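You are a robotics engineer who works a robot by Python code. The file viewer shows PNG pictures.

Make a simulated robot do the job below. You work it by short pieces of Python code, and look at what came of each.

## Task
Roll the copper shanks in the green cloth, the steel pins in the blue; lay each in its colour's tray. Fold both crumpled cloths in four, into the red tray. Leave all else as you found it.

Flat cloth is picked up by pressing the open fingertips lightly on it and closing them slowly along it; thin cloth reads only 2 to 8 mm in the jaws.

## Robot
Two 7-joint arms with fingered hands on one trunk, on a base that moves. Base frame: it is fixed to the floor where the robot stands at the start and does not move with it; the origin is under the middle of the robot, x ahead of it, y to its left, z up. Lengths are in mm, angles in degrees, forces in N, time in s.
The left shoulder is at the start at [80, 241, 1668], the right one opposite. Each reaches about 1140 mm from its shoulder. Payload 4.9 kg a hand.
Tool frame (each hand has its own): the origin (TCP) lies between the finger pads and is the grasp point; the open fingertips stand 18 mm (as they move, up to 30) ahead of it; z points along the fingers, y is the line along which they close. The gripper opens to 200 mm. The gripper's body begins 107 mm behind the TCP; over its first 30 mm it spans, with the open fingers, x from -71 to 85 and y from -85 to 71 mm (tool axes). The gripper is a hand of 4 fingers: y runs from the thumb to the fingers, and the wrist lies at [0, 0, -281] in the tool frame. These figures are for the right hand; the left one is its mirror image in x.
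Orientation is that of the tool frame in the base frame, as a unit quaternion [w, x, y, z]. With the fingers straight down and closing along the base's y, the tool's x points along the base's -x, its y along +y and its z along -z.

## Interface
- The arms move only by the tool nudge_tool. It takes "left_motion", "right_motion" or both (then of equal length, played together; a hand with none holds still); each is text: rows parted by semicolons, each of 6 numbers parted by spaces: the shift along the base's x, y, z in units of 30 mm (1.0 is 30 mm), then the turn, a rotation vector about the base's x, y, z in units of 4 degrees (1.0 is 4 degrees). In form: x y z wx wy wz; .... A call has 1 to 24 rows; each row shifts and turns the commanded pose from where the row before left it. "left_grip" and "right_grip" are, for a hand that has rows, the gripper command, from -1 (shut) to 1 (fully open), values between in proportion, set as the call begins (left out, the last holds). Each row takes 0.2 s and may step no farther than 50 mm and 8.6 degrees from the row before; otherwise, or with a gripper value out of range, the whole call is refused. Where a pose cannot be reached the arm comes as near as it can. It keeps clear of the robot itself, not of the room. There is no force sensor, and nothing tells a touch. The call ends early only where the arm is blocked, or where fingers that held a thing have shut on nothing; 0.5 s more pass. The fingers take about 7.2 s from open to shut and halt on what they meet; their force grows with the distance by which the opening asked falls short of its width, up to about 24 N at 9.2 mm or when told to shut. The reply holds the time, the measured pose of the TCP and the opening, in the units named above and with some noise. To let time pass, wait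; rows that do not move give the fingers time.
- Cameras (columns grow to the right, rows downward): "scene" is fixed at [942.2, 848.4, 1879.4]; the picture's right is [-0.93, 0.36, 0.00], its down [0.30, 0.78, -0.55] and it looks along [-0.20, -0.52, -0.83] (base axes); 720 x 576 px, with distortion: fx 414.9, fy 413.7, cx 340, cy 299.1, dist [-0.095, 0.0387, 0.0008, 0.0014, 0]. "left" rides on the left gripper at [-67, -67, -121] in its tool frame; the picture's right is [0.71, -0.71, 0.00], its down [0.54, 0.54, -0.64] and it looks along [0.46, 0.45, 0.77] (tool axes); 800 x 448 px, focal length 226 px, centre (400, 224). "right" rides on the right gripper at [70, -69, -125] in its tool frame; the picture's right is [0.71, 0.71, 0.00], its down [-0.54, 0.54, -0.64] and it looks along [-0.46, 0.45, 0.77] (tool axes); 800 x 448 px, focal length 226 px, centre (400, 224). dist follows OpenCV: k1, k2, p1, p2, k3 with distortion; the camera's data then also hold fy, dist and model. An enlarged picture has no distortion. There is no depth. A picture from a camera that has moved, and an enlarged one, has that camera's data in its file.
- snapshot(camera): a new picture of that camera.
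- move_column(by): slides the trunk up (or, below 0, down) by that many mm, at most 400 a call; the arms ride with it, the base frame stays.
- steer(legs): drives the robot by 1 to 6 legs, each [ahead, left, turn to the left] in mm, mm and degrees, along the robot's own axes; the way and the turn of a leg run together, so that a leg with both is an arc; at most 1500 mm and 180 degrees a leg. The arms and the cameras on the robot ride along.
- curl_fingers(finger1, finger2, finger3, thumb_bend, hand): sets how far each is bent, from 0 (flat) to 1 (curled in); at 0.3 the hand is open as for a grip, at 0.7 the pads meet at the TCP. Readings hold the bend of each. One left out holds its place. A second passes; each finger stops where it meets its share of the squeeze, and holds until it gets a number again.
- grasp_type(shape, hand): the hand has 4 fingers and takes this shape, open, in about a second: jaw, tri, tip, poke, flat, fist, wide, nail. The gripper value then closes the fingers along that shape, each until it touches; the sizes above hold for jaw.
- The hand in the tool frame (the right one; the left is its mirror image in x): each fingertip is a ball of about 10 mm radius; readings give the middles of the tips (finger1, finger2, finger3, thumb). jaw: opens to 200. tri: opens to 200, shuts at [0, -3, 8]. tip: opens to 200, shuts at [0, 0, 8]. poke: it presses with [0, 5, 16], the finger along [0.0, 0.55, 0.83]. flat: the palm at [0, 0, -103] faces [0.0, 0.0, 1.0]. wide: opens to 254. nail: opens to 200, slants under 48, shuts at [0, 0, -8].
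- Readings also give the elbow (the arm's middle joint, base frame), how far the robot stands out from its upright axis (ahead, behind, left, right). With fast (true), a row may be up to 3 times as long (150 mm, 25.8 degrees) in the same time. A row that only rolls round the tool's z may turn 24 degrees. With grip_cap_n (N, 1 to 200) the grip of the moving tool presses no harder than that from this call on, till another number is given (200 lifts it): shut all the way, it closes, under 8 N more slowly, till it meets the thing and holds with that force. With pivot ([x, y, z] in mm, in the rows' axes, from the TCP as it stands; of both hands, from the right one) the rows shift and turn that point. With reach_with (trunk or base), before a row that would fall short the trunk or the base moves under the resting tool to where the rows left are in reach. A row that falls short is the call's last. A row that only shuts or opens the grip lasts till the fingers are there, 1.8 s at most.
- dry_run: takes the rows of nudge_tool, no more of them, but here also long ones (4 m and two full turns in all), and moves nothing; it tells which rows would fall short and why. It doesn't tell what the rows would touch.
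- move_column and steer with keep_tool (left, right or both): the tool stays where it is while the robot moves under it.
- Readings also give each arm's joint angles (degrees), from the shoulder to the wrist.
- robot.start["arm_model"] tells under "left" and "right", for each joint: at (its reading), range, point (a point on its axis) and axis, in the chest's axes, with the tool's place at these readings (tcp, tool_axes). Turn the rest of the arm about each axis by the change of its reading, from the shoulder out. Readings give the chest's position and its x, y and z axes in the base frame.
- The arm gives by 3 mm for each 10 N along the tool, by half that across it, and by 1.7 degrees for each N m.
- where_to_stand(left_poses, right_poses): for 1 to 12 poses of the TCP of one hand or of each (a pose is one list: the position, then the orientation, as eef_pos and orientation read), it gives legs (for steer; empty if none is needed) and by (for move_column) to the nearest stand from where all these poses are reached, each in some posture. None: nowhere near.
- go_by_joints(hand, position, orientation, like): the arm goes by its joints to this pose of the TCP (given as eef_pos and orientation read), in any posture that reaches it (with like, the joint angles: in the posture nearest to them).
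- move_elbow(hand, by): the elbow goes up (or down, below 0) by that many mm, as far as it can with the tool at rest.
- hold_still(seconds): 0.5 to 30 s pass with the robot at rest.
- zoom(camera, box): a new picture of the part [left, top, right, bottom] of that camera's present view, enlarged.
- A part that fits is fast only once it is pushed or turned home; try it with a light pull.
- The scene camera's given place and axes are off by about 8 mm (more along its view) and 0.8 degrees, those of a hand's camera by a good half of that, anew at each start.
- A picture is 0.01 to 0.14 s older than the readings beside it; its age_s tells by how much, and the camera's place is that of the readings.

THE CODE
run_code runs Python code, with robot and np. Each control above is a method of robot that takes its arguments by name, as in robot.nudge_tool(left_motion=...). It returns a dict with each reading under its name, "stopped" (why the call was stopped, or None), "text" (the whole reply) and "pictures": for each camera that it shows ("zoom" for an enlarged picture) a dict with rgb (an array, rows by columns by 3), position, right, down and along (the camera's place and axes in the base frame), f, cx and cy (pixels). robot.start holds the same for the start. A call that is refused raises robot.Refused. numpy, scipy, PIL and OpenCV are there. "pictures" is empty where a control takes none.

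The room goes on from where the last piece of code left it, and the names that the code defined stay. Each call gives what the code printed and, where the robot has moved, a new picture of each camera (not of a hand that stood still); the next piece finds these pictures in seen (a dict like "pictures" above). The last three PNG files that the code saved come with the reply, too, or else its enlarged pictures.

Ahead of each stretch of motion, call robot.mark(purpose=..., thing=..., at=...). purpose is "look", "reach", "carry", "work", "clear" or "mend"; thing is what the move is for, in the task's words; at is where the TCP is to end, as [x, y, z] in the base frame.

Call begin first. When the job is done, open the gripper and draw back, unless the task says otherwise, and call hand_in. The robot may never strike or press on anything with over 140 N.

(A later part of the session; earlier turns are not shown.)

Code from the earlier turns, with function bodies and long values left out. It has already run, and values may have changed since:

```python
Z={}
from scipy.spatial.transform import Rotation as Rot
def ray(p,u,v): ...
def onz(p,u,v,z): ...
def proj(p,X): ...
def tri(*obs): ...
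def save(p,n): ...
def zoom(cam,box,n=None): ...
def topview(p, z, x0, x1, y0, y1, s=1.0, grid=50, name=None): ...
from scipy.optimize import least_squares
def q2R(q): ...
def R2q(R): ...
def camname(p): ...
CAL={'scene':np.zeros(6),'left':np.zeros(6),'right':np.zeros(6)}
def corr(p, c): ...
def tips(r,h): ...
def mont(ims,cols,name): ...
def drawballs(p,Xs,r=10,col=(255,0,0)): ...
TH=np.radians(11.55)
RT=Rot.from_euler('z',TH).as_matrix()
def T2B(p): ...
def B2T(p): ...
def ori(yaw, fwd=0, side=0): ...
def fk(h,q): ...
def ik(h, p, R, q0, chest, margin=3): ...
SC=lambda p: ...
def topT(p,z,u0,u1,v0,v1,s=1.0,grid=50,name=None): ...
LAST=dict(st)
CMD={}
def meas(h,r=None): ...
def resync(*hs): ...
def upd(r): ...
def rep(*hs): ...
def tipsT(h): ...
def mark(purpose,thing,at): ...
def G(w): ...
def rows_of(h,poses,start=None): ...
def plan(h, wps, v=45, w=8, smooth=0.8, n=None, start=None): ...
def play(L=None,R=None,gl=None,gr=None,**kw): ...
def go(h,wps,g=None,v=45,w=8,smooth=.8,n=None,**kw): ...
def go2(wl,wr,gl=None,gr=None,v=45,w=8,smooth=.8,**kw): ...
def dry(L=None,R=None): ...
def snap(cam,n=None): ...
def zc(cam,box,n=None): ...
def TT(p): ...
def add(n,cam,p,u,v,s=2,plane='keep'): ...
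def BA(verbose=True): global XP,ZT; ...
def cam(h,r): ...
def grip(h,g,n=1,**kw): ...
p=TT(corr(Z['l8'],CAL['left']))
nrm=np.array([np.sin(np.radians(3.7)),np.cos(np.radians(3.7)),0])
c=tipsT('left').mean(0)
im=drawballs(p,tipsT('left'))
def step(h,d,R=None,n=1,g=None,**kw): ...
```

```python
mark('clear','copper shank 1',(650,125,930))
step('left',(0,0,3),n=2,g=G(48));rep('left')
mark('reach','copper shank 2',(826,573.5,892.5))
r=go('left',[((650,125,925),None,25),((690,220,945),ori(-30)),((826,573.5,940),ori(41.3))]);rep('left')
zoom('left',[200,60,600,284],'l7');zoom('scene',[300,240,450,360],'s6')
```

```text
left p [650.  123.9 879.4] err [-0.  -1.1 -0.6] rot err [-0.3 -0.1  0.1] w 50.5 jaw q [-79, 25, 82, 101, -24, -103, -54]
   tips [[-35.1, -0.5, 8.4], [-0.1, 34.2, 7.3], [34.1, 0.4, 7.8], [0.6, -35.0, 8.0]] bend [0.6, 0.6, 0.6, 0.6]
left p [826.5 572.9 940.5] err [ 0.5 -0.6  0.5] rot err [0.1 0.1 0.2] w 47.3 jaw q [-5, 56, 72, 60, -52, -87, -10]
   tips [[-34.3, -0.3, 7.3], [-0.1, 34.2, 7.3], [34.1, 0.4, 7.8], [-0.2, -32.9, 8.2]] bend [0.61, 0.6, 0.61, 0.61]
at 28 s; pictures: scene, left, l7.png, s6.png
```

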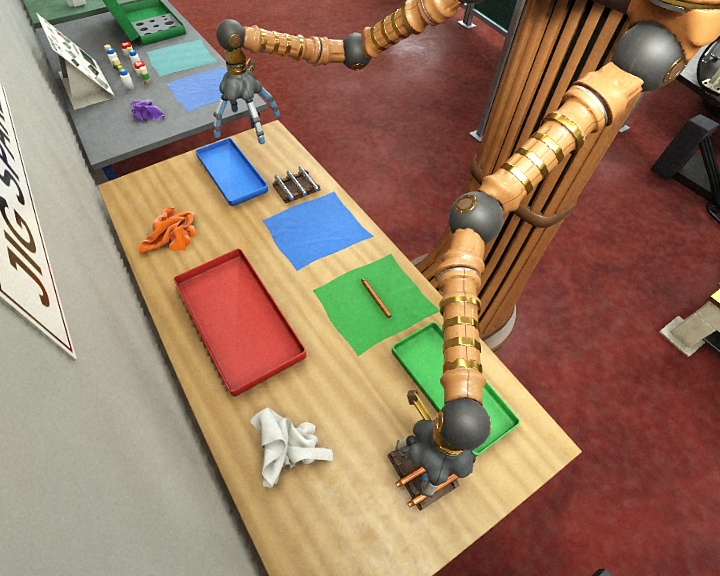

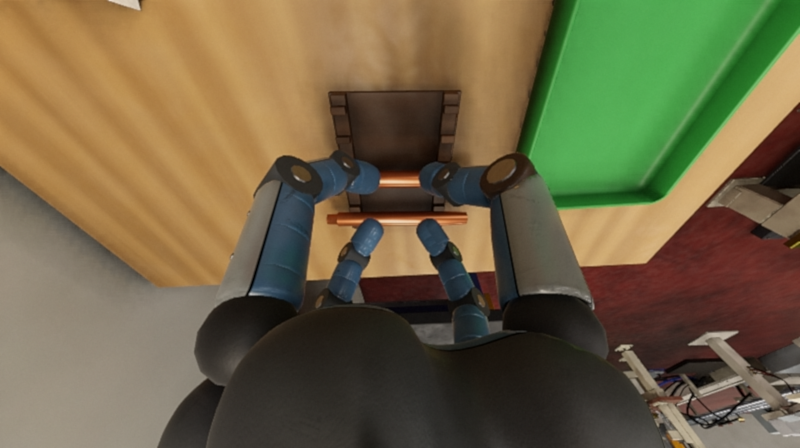

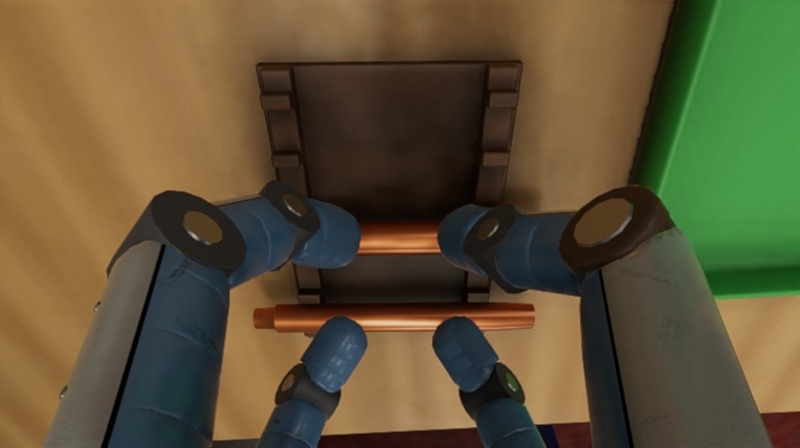

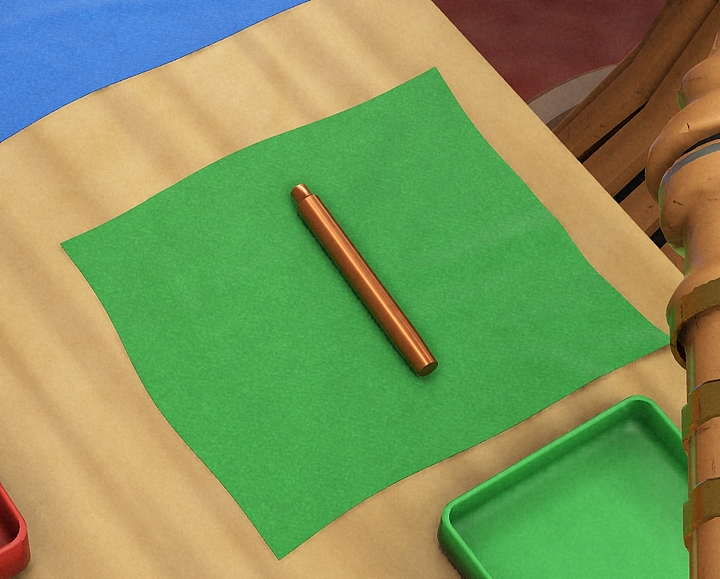

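```python
ZFIX=860.5;s=BA(False)
def sc(n): return TT(corr(Z[n],CAL['scene']))
def hc(n,h): return TT(corr(Z[n],CAL[h]))
print([onz(sc('s6'),*uv,869).round(1) for uv in [(299,189),(429,368)]], [onz(sc('s6'),*uv,862).round(1) for uv in [(436,67),(61,244),(280,560),(575,245),(672,343)]])
print(onz(hc('l7','left'),400,237,885))
go('left',[((826.5,574,892.5),ori(41.3))],v=20)
r=grip('left',-1,grip_cap_n=14);rep('left')
assert LAST['left_grip_width']>18
mark('carry','copper shank 2',(613,125,880))
r=go('left',[((826.5,574,925),None,18),((800,520,945),ori(32)),((625,150,935),ori(-45)),((613,125,905),ori(-45),25),((613,125,880),ori(-45),12)]);rep('left')
```

```text
[array([645.9,  44.6, 869. ]), array([653.3, 194.2, 869. ])] [array([510.6,   4.8, 862. ]), array([791.5,  -1.9, 862. ]), array([794.4, 249.4, 862. ]), array([521.1, 166.3, 862. ]), array([516. , 253.6, 862. ])]
[825.04525267 572.9911971  885.        ]
left p [826.6 573.  891.7] err [ 0.1 -1.  -0.8] rot err [ 0.2 -0.1  0.3] w 20.6 jaw q [-2, 54, 72, 54, -51, -82, -7]
   tips [[-14.2, -3.9, 3.8], [3.7, 19.6, 6.9], [19.9, 5.4, 6.8], [0.1, -17.2, 8.2]] bend [0.7, 0.67, 0.67, 0.67]
left p [612.5 124.2 880.1] err [-0.5 -0.8  0.1] rot err [-0.1 -0.  -0.1] w 20.8 jaw q [-90, 23, 91, 106, -24, -104, -53]
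   tips [[-14.9, -3.9, 5.9], [2.4, 20.3, 7.4], [18.7, 5.5, 5.6], [-0.1, -17.3, 6.0]] bend [0.69, 0.66, 0.67, 0.66]
at 36 s; pictures: scene, left
```

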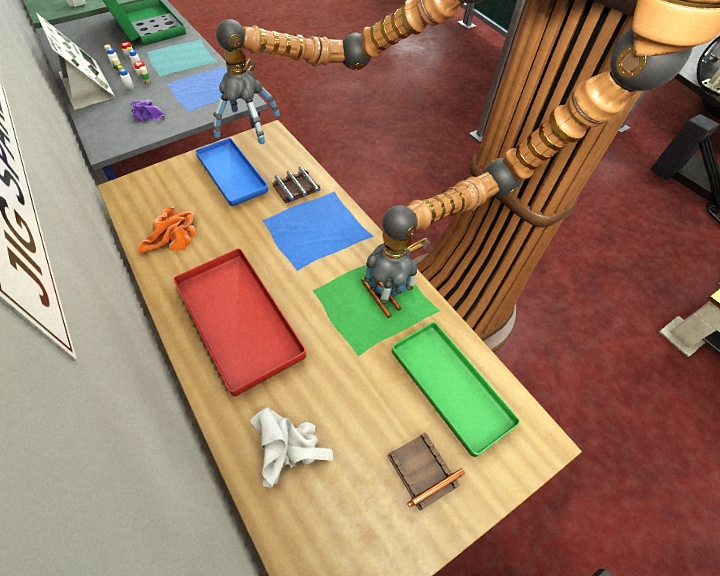

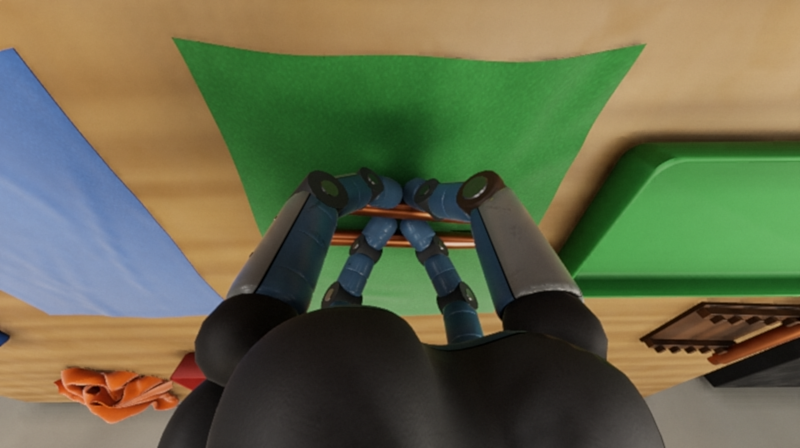

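```python
go('left',[((613,126,879.5),ori(-39))],n=2)
mark('clear','copper shank 2',(613,125,930))
step('left',(0,0,0.5),n=1,g=G(36));rep('left')
mark('reach','copper shank 3',(829.5,621.5,892.5))
go('left',[((613,126,905),None)],v=20,smooth=.4)
r=go('left',[((625,140,935),ori(-38)),((680,240,945),ori(-25)),((829.5,621.5,940),ori(41.3))],g=G(48));rep('left')
zoom('left',[200,60,600,284],'l7');zoom('scene',[300,240,450,360],'s6')
```

```text
left p [612.5 124.7 880.3] err [-0.5 -1.3  0.3] rot err [-0.2 -0.3  0.1] w 37.0 jaw q [-90, 24, 93, 106, -25, -103, -48]
   tips [[-29.1, 1.4, 9.5], [0.4, 29.0, 8.7], [28.1, -0.7, 8.8], [-0.1, -28.3, 8.6]] bend [0.62, 0.62, 0.63, 0.63]
left p [829.8 621.1 940.5] err [ 0.3 -0.4  0.5] rot err [ 0.  -0.2  0.2] w 48.1 jaw q [3, 58, 70, 53, -53, -85, -10]
   tips [[-33.8, 0.0, 8.8], [0.4, 32.8, 8.2], [34.2, 0.4, 8.6], [-0.5, -34.2, 8.1]] bend [0.6, 0.61, 0.6, 0.6]
at 43 s; pictures: scene, left, l7.png, s6.png
```

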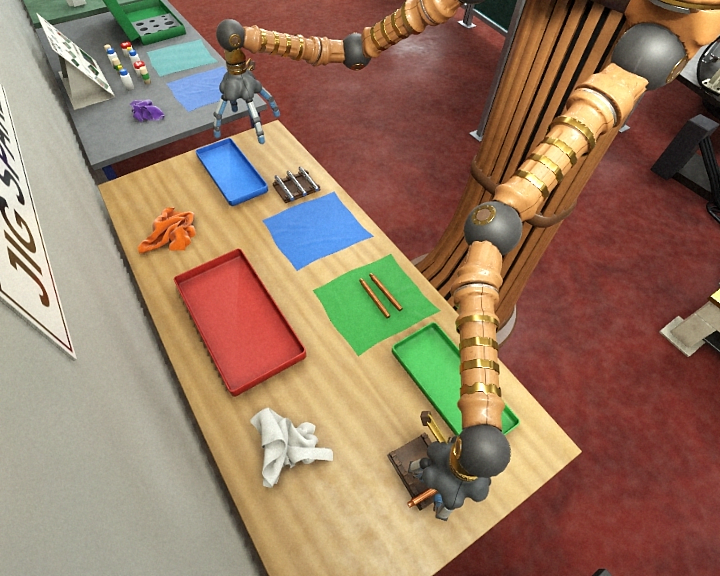

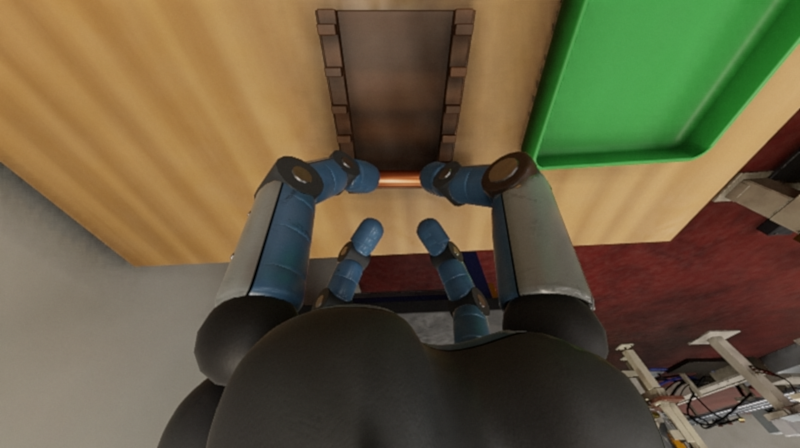

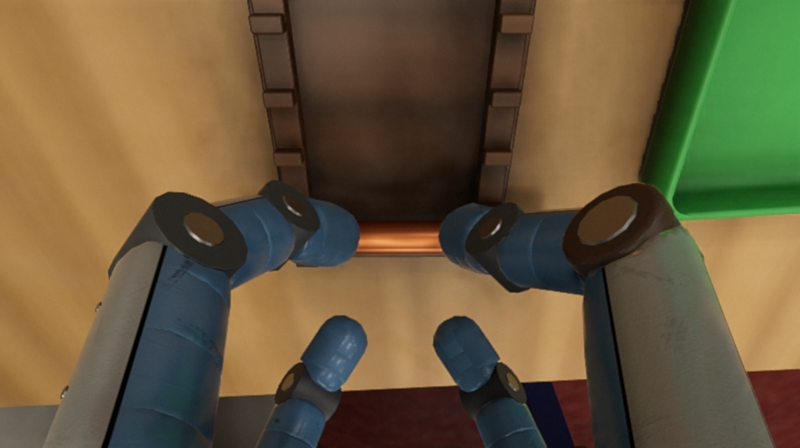

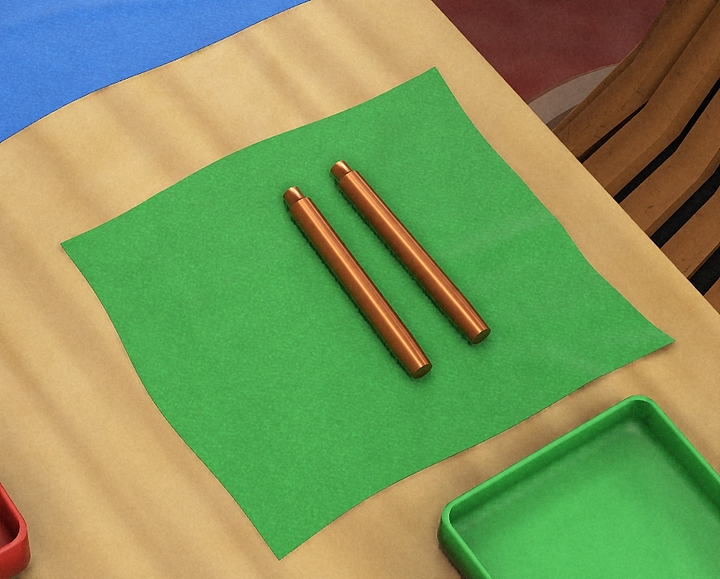

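```python
go('left',[((829.5,622,892.5),ori(41.3))],v=20)
r=grip('left',-1,grip_cap_n=10);rep('left')
assert LAST['left_grip_width']>18
mark('carry','copper shank 3',(577,125,880))
r=go('left',[((829.5,622,925),None,18),((800,580,975),ori(36))]);rep('left')
def chest():
    A=np.array(LAST['chest axes']);c=B2T(LAST['chest position']);return (c[0],c[1],c[2],np.degrees(np.arctan2(A[0,1],A[0,0])-TH))
def fkT(h,q):
    ch=chest();C=Rot.from_euler('z',ch[3],degrees=True).as_matrix();t,R,pts,_=fk(h,q)
    return C@t+ch[:3],C@R,pts@C.T+ch[:3]
q0=np.array(LAST['left_joint angles'])
for seed in ([50,30,-55,100,35,-100,-70],[40,20,-40,100,25,-105,-60]):
    q,e=ik('left',(590,150,975),ori(-45),np.array(seed,float),chest());print(q.round(),e,fkT('left',q)[2][3].round())
    for s_ in np.linspace(0,1,7):
        t,R,pts=fkT('left',q0+(q-q0)*s_);print('  ',t.round(),np.degrees(np.arccos(-R[2,2])).round(),pts[3].round())
```

```text
left p [829.8 621.7 891.3] err [ 0.3 -0.3 -1.2] rot err [ 0.  -0.2  0.2] w 25.9 jaw q [6, 57, 70, 45, -52, -79, -7]
   tips [[-20.1, -1.5, 7.0], [2.1, 19.7, 8.1], [20.7, 2.2, 7.1], [0.5, -21.4, 6.1]] bend [0.67, 0.66, 0.66, 0.65]
left p [800.2 579.5 974.8] err [ 0.2 -0.5 -0.2] rot err [ 0.2 -0.3  0.1] w 26.1 jaw q [-7, 55, 72, 70, -51, -92, -20]
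   tips [[-18.6, -1.7, 6.8], [0.9, 20.6, 6.9], [20.4, 0.7, 6.6], [0.5, -21.4, 6.1]] bend [0.67, 0.66, 0.66, 0.65]
[  58.   33.  -94.  119.   36. -112.    6.] 0.0003478732824921639 [ 324.  444. 1132.]
   [798. 581. 980.] 1.0 [ 537.  254. 1266.]
   [ 842.  680. 1135.] 19.0 [ 527.  314. 1255.]
   [ 883.  668. 1249.] 33.0 [ 504.  363. 1239.]
   [ 911.  569. 1274.] 39.0 [ 472.  401. 1217.]
   [ 889.  426. 1204.] 34.0 [ 430.  427. 1190.]
   [ 784.  276. 1080.] 20.0 [ 380.  441. 1160.]
   [590. 150. 975.] 0.0 [ 324.  444. 1132.]
[  93.  -33.  -86.  119.  -36. -112.  -67.] 0.000547733456892612 [ 214.   24. 1132.]
   [798. 581. 980.] 1.0 [ 537.  254. 1266.]
   [ 658.  763. 1015.] 22.0 [ 465.  343. 1189.]
   [ 547.  805. 1010.] 38.0 [ 362.  376. 1124.]
   [477. 736. 946.] 43.0 [ 258.  345. 1078.]
   [448. 573. 869.] 38.0 [ 185.  257. 1061.]
   [484. 350. 858.] 23.0 [ 168.  137. 1078.]
   [590. 150. 975.] 0.0 [ 214.   24. 1132.]
at 48 s; pictures: scene, left
```

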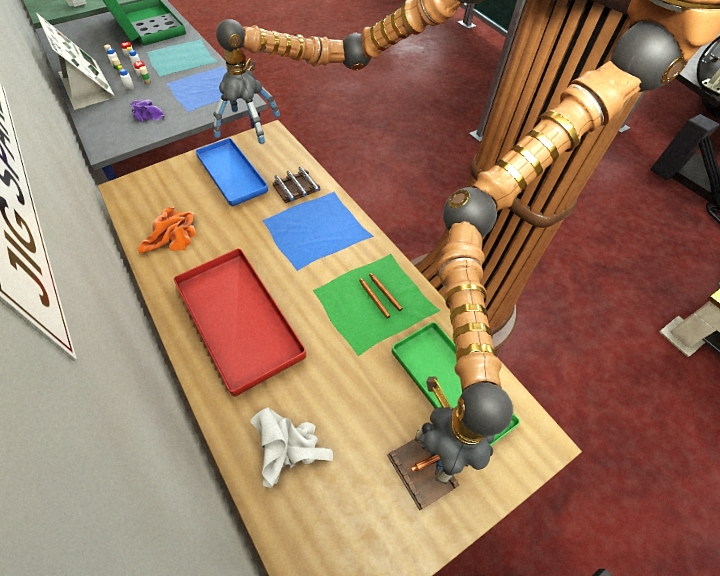

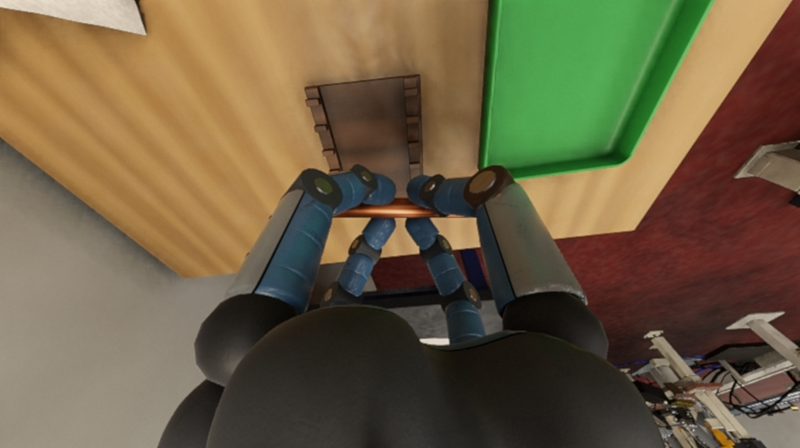

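```python
def family(h,p,R,q0,j=2,vals=range(90,-100,-15)):
    ch=chest();C=Rot.from_euler('z',ch[3],degrees=True).as_matrix()
    pc=C.T@(np.array(p,float)-np.array(ch[:3]));Rc=C.T@R;out=[];q=np.array(q0,float)
    for val in vals:
        def f(x):
            t,Rq,_,_=fk(h,x);return np.r_[t-pc,300*Rot.from_matrix(Rq@Rc.T).as_rotvec(),5*(x[j]-val)]
        s=least_squares(f,q,max_nfev=50);q=s.x;out.append((q.copy(),np.linalg.norm(s.fun[:6])))
    return out
for tgt,Rr in [((800,580,975),ori(36)),((770,480,975),ori(15))]:
  print(tgt)
  for q,e in family('left',tgt,Rr,q0,vals=range(70,-80,-15)):
    dev=[fkT('left',q0+(q-q0)*s_) for s_ in np.linspace(0,1,9)]
    line=np.linspace(dev[0][0],dev[-1][0],9)
    print(q.round(),round(e,1),fkT('left',q)[2][3].round(),'dev',max(np.linalg.norm(d[0]-l) for d,l in zip(dev,line)).round(),'zmin',min(d[0][2] for d in dev).round(),'tilt',max(np.degrees(np.arccos(min(1,-d[1][2,2]))) for d in dev).round())
```

```text
(800, 580, 975)
[ -6.  55.  70.  68. -50. -93. -19.] 0.0 [ 535.  260. 1263.] dev 0.0 zmin 975.0 tilt 1.0
[ -2.  48.  55.  68. -38. -99. -13.] 0.0 [ 508.  286. 1227.] dev 7.0 zmin 975.0 tilt 1.0
[   5.   43.   40.   68.  -27. -102.   -7.] 0.0 [ 484.  316. 1203.] dev 22.0 zmin 975.0 tilt 2.0
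[  12.   40.   25.   68.  -16. -105.   -0.] 0.0 [ 464.  347. 1189.] dev 45.0 zmin 975.0 tilt 4.0
[  21.   38.   10.   68.   -7. -106.    6.] 0.0 [ 446.  377. 1182.] dev 73.0 zmin 975.0 tilt 7.0
[  29.   38.   -5.   68.    3. -106.   12.] 0.0 [ 430.  409. 1181.] dev 105.0 zmin 975.0 tilt 10.0
[  38.   39.  -20.   68.   13. -105.   17.] 0.0 [ 415.  441. 1186.] dev 143.0 zmin 975.0 tilt 13.0
[  45.   41.  -35.   68.   23. -103.   24.] 0.0 [ 403.  476. 1197.] dev 186.0 zmin 975.0 tilt 18.0
[  52.   46.  -50.   68.   34. -100.   30.] 0.0 [ 393.  512. 1217.] dev 239.0 zmin 975.0 tilt 23.0
[ 58.  52. -65.  68.  46. -95.  36.] 0.0 [ 386.  550. 1248.] dev 304.0 zmin 975.0 tilt 29.0
(770, 480, 975)
[ -21.   47.   70.   84.  -44. -100.  -36.] 0.0 [ 487.  180. 1213.] dev 3.0 zmin 974.0 tilt 1.0
[ -15.   39.   55.   84.  -32. -106.  -28.] 0.0 [ 458.  219. 1176.] dev 9.0 zmin 975.0 tilt 1.0
[  -7.   33.   40.   84.  -22. -109.  -21.] 0.0 [ 435.  257. 1154.] dev 27.0 zmin 975.0 tilt 2.0
[   2.   30.   25.   84.  -13. -111.  -15.] 0.0 [ 418.  292. 1143.] dev 54.0 zmin 975.0 tilt 4.0
[  13.   29.   10.   84.   -5. -112.   -9.] 0.0 [ 404.  325. 1137.] dev 85.0 zmin 975.0 tilt 7.0
[  23.   28.   -5.   84.    2. -112.   -3.] 0.0 [ 392.  357. 1136.] dev 119.0 zmin 975.0 tilt 10.0
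[  33.   30.  -20.   84.   10. -112.    3.] 0.0 [ 382.  390. 1140.] dev 156.0 zmin 975.0 tilt 13.0
[  43.   32.  -35.   84.   19. -110.    9.] 0.0 [ 373.  427. 1149.] dev 197.0 zmin 975.0 tilt 17.0
[  51.   37.  -50.   84.   29. -107.   16.] 0.0 [ 365.  469. 1167.] dev 246.0 zmin 975.0 tilt 22.0
[  58.   44.  -65.   84.   40. -102.   24.] 0.0 [ 361.  516. 1198.] dev 309.0 zmin 975.0 tilt 29.0
at 48 s; pictures: none, as the robot has not moved
```

```python
def byjoints(h,p,R,like):
    r=upd(robot.go_by_joints(hand=h,position=T2B(p).tolist(),orientation=R2q(RT@R),like=[float(x) for x in like]))
    CMD[h]=(np.array(p,float),R);return r
byjoints('left',(770,480,975),ori(15),[33,30,-20,84,10,-112,3]);rep('left')
ps=plan('left',[((590,150,935),ori(-44)),((577,125,905),ori(-44),25),((577,125,880),ori(-44),12)])
dry(L=ps)
```

```text
left p [769.5 479.4 975.2] err [-0.5 -0.6  0.2] rot err [ 0.2  0.2 -0.3] w 25.9 jaw q [34, 30, -21, 85, 11, -112, 3]
   tips [[-20.5, -1.1, 7.7], [0.9, 20.6, 6.9], [20.4, 0.7, 6.6], [0.5, -21.4, 6.1]] bend [0.67, 0.66, 0.66, 0.65]
every row is in reach
left fingertips at the last pose, as now bent (base frame): [[529.0, 222.0, 873.0], [558.0, 228.0, 873.0], [552.0, 255.0, 873.0], [522.0, 249.0, 873.0]]
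at 52 s; pictures: scene, left
```

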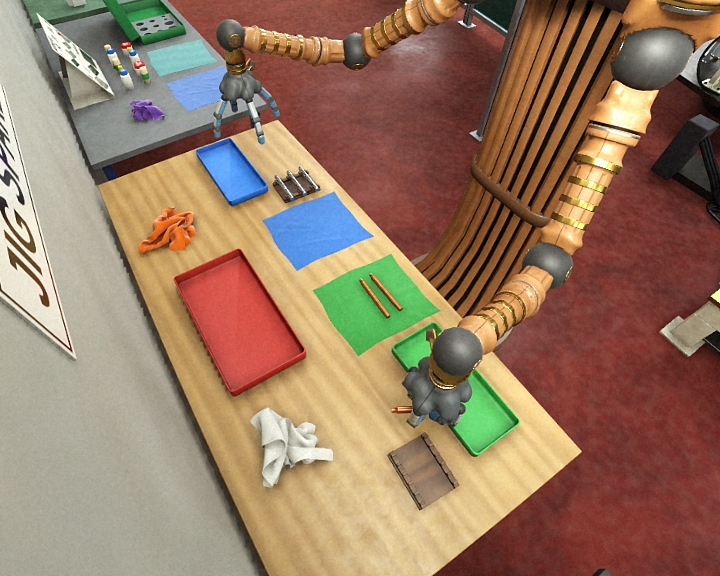

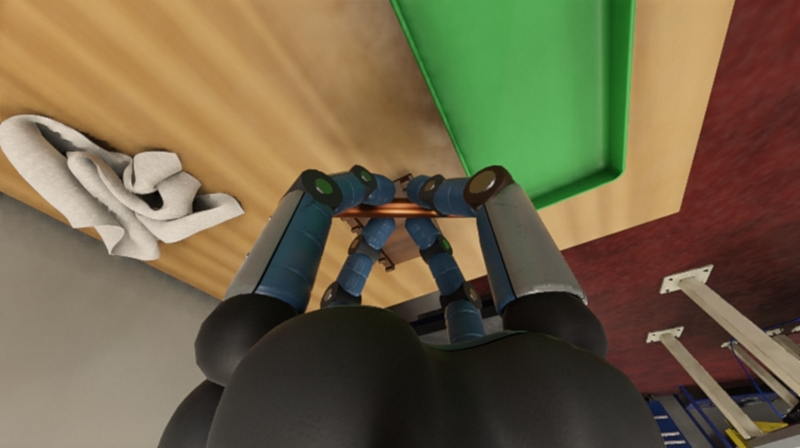

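```python
zoom('left',[0,100,260,275],'w1')
play(L=ps);rep('left')
zoom('scene',[300,240,450,360],'s6')
```

```text
left p [576.7 123.8 879.7] err [-0.3 -1.2 -0.3] rot err [ 0.   0.4 -0.1] w 26.5 jaw q [71, 12, -98, 111, 12, -109, -13]
   tips [[-20.5, -1.1, 7.7], [0.9, 20.6, 6.9], [20.4, 0.7, 6.6], [0.5, -21.4, 6.1]] bend [0.67, 0.66, 0.66, 0.64]
at 56 s; pictures: scene, left, w1.png, s6.png
```

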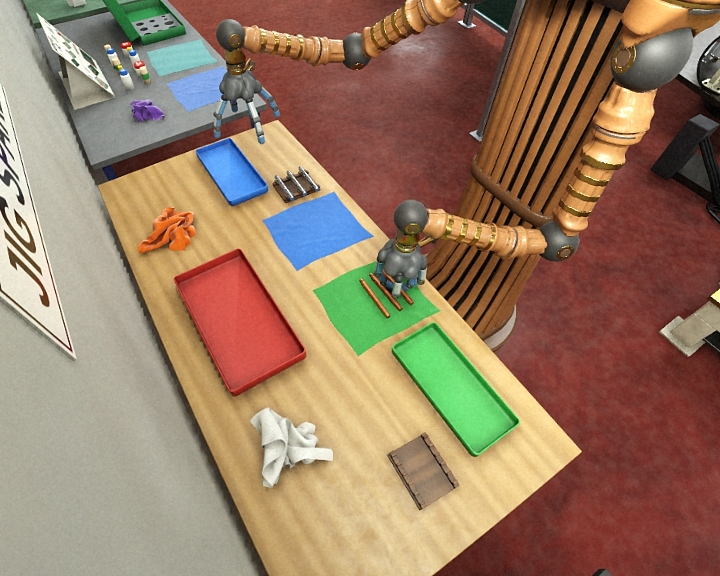

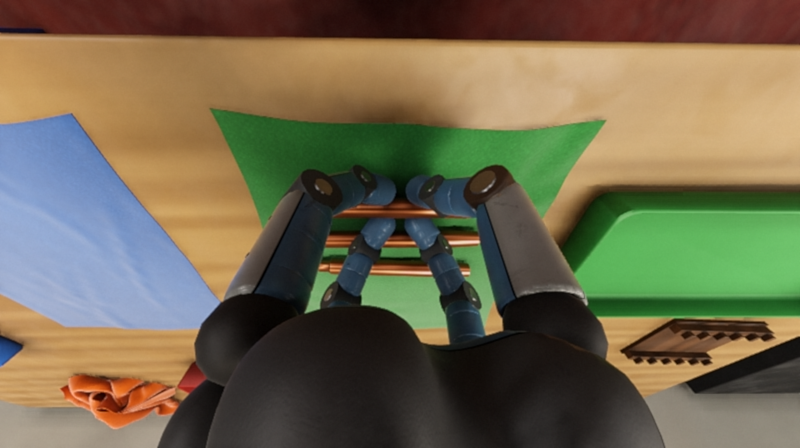

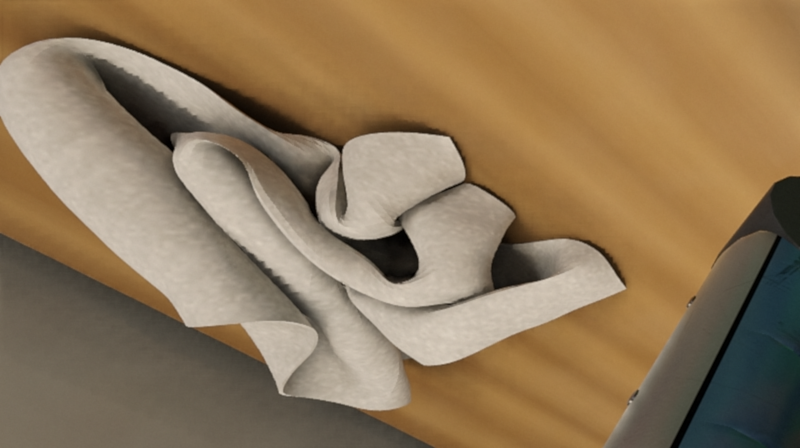

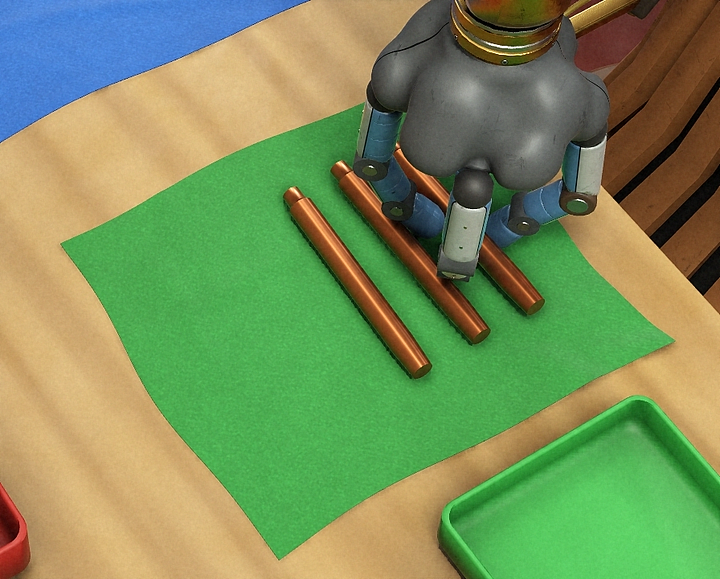

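```python
mark('clear','copper shank 3',(577,125,905))
step('left',(0,0,0.3),n=1,g=G(36))
go('left',[((577,125,900),None)],v=20,smooth=.4)
mark('work','copper shanks',(615,122,883))
r=go('left',[((590,124,908),ori(-45)),((615,122,905),ori(-45))],g=G(152),n=18);rep('left')
zoom('scene',[300,240,450,360],'s6')
```

```text
left p [614.5 122.5 904.6] err [-0.5  0.5 -0.4] rot err [ 0.   0.3 -0.1] w 149.8 jaw q [52, 17, -81, 108, 18, -110, -10]
   tips [[-84.3, -0.3, 8.3], [0.2, 85.0, 9.7], [85.0, 0.7, 8.6], [-0.1, -86.1, 8.8]] bend [0.4, 0.4, 0.4, 0.41]
at 62 s; pictures: scene, left, s6.png
```

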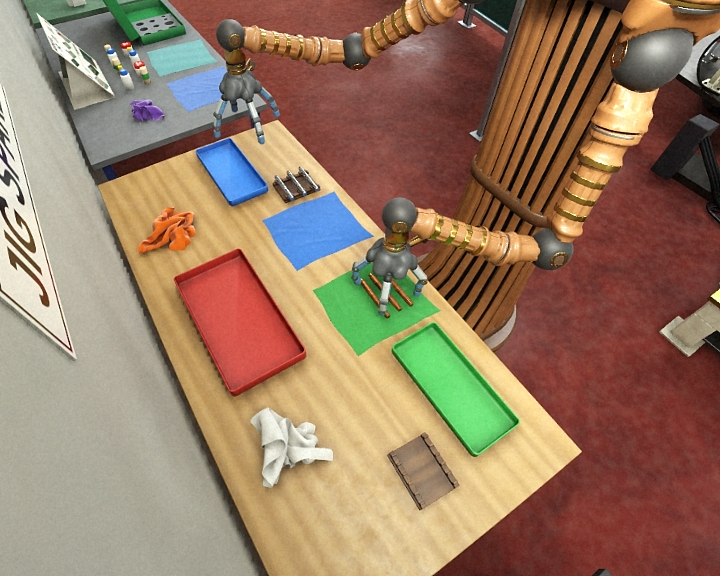

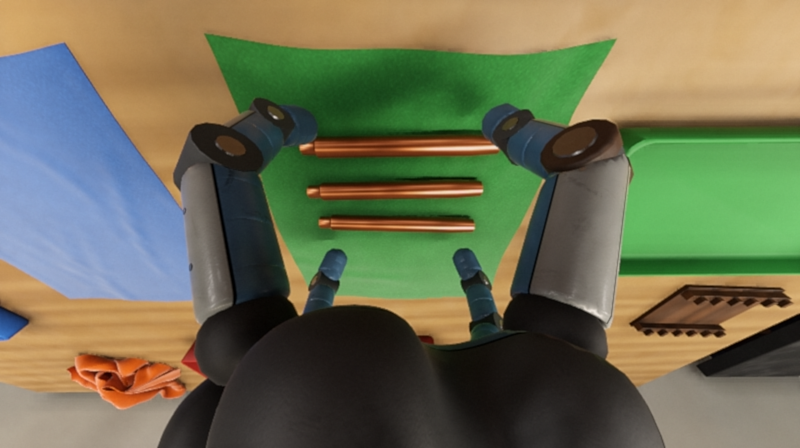

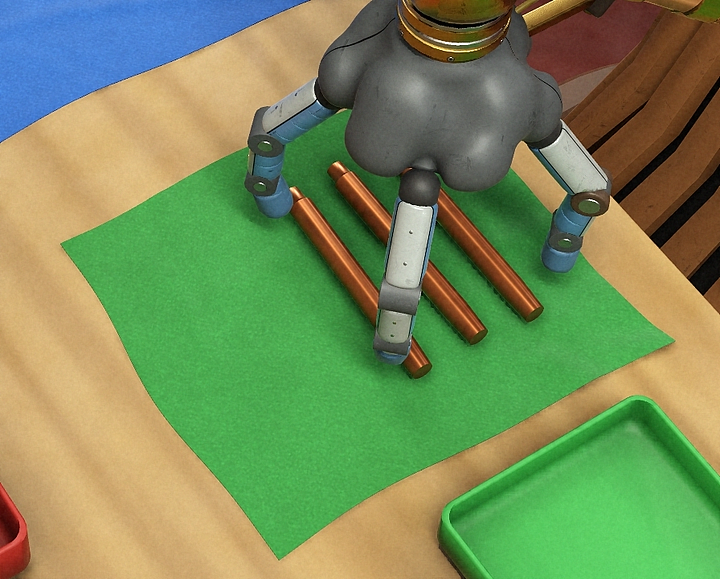

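```python
go('left',[((614,123,883.5),None)],v=15,smooth=.5)
r=grip('left',G(65),n=14,grip_cap_n=10);rep('left')
zoom('scene',[300,240,450,360],'s6')
```

```text
left p [613.7 122.6 883.7] err [-0.3 -0.4  0.2] rot err [0.  0.3 0.1] w 65.5 jaw q [53, 15, -82, 106, 16, -108, -12]
   tips [[-35.6, -0.3, 7.6], [0.1, 50.9, 7.5], [48.5, 0.2, 8.1], [0.0, -36.4, 7.0]] bend [0.6, 0.54, 0.55, 0.59]
at 69 s; pictures: scene, left, s6.png
```

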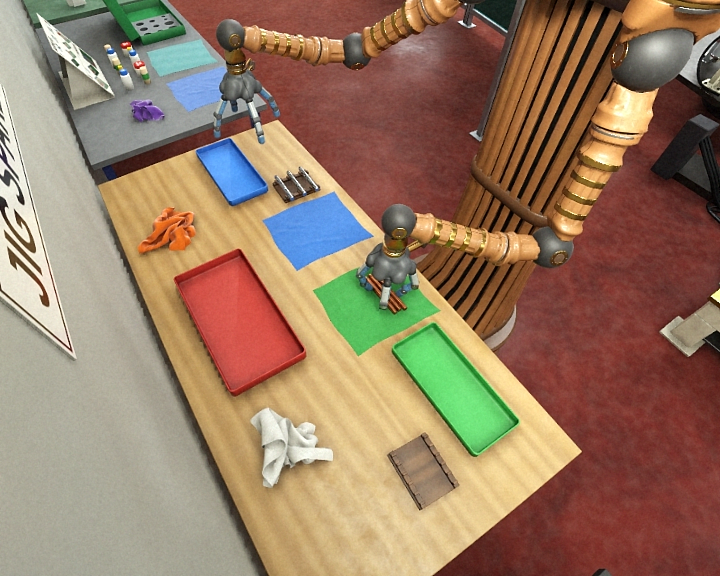

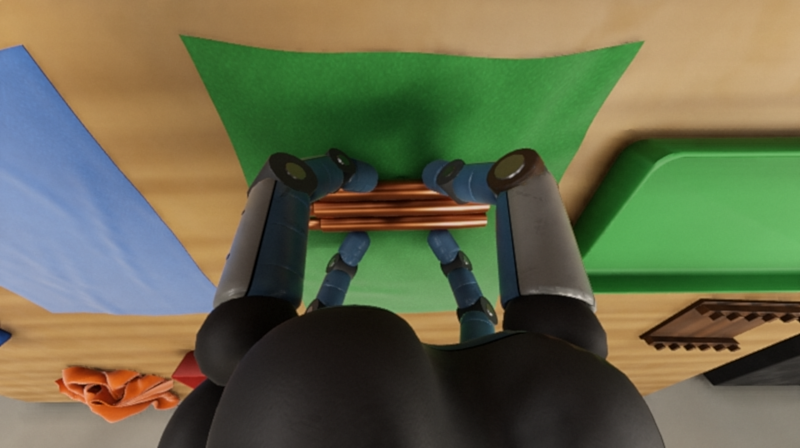

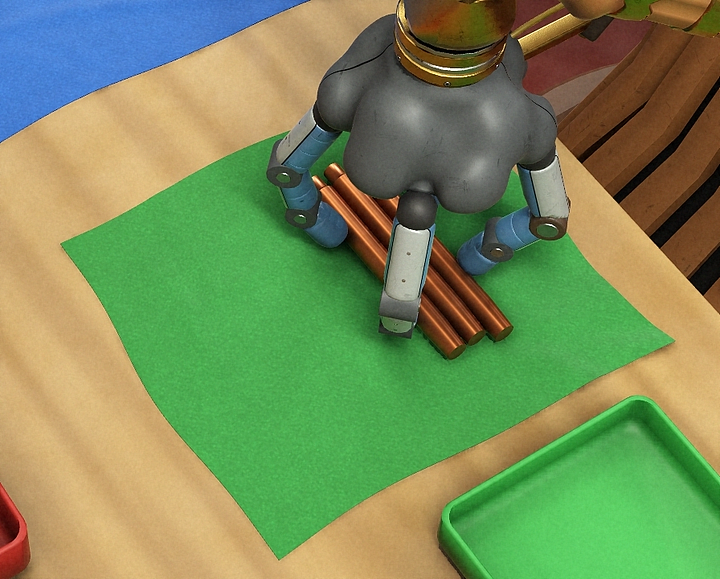

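```python
mark('reach','green cloth near edge',(541,232,880))
go('left',[((614,123,910),None,20),((600,150,935),ori(-33))],g=G(70))
upd(robot.grasp_type(shape='tip',hand='left'));upd(robot.grasp_type(shape='tip',hand='right'))
resync('right');rep()
wl=[((541,232,925),ori(17))];wr=[((560,-100,960),ori(25)),((538,21,925),ori(17))]
n=24
PL=plan('left',wl,n=n);PR=plan('right',wr,n=n);dry(PL,PR)
```

```text
left p [599.7 149.7 934.5] err [-0.3 -0.3 -0.5] rot err [-0.1 -0.  -0.2] w 199.2 tip q [59, 14, -82, 114, 15, -115, -4]
   tips [[-145.9, 0.4, -12.8], [0.1, 108.3, 8.5], [145.2, 0.0, -13.0], [-0.5, -110.6, 7.2]] bend [0.0, 0.3, 0.0, 0.29]
right p [ 697.5 -596.2 1059.6] err [0. 0. 0.] rot err [0. 0. 0.] w 199.9 tip q [72, 48, -60, 89, 43, -111, -95]
   tips [[142.5, -0.6, -10.1], [0.2, 109.2, 7.8], [-143.0, 0.1, -11.0], [0.0, -110.3, 7.6]] bend [0.0, 0.3, 0.0, 0.3]
every row is in reach
left fingertips at the last pose, as now bent (base frame): [[553.0, 207.0, 938.0], [579.0, 388.0, 916.0], [414.0, 463.0, 938.0], [386.0, 283.0, 917.0]]
right fingertips at the last pose, as now bent (base frame): [[454.0, 256.0, 938.0], [618.0, 182.0, 918.0], [590.0, 4.0, 937.0], [425.0, 78.0, 919.0]]
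at 72 s; pictures: scene, left
```

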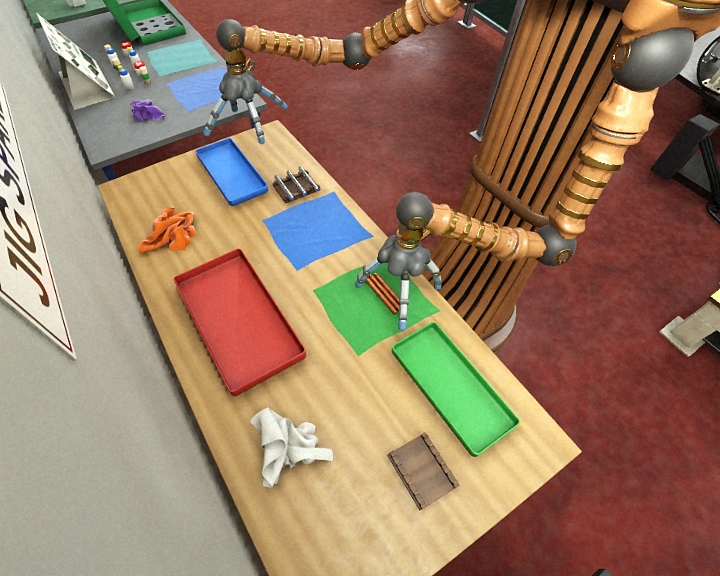

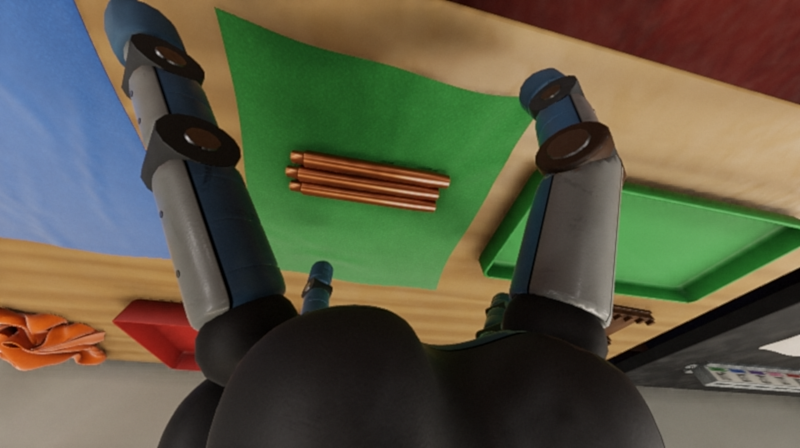

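```python
play(PL,PR,gl=G(33),gr=G(33),grip_cap_n=200);rep()
zoom('scene',[330,190,510,334],'s6')
```

```text
left p [540.  232.6 925. ] err [-1.   0.6  0. ] rot err [ 0.3  0.2 -0. ] w 33.8 tip q [88, 28, -113, 123, 26, -110, 53]
   tips [[-145.1, -0.2, -11.4], [-0.1, 26.0, 8.4], [146.5, -0.3, -12.9], [0.7, -26.2, 8.0]] bend [0.0, 0.64, 0.0, 0.63]
right p [537.7  23.3 925.9] err [-0.3  2.3  0.9] rot err [ 0.3  0.2 -0.1] w 32.6 tip q [41, 38, -101, 114, 38, -102, 56]
   tips [[142.5, -0.6, -10.1], [-0.7, 26.5, 7.3], [-143.0, 0.1, -11.0], [-0.1, -27.2, 7.4]] bend [0.0, 0.64, 0.0, 0.63]
at 78 s; pictures: scene, right, left, s6.png
```

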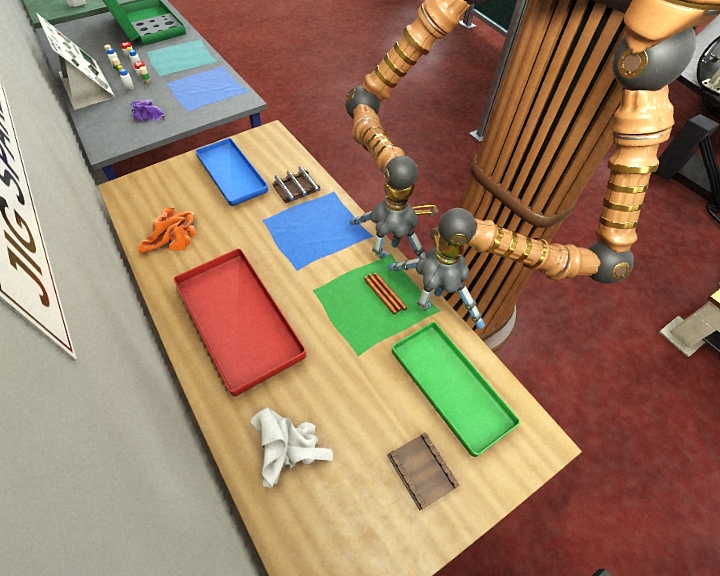

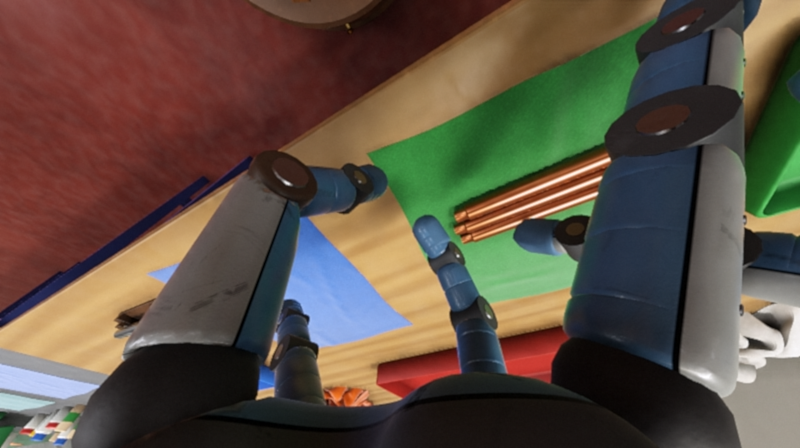

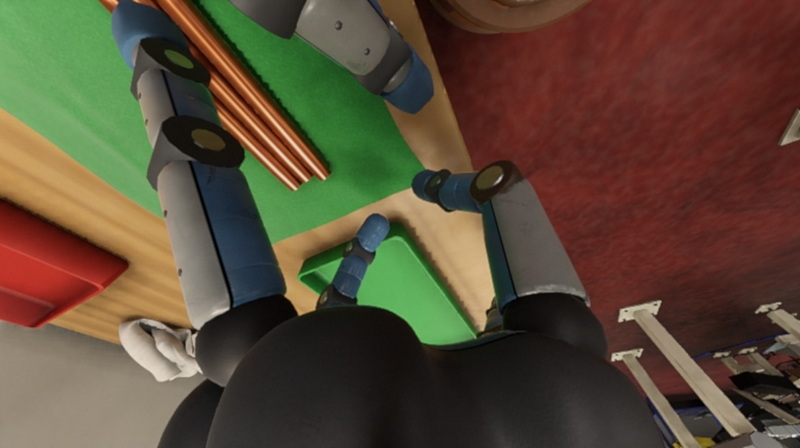

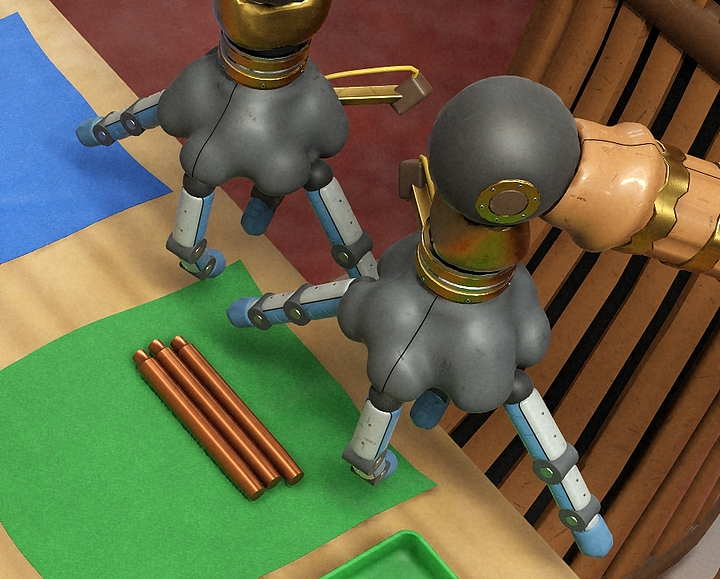

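```python
resync('right');CMD['right']=(CMD['right'][0],CMD['right'][1])
def sn(cam):
    p=snap(cam);return TT(p)
pr=sn('right');pl=sn('left');ps_=sc('s6')
print('right corner',onz(pr,367,154,862).round(1),onz(ps_,241,260,862).round(1))
print('left corner',onz(ps_,436,488,862).round(1))
print('rods',[onz(ps_,*uv,869).round(1) for uv in [(139,355),(155,344),(177,340),(256,493),(273,482),(295,478)]])
a=topview(pr,862,470,700,-40,280,3,25);b=topview(pl,862,470,700,-40,280,3,25);c=topview(ps_,862,470,700,-40,280,3,25)
mont([a,b,c],2,'t')
```

```text
right corner [510.9   5.7 862. ] [510.8   5.2 862. ]
left corner [516.2 254.9 862. ]
rods [array([636.3,  45. , 869. ]), array([620. ,  42.7, 869. ]), array([603.5,  48.4, 869. ]), array([633.5, 192.4, 869. ]), array([617.5, 191.3, 869. ]), array([601.8, 196.9, 869. ])]
at 78 s; pictures: t.png
```

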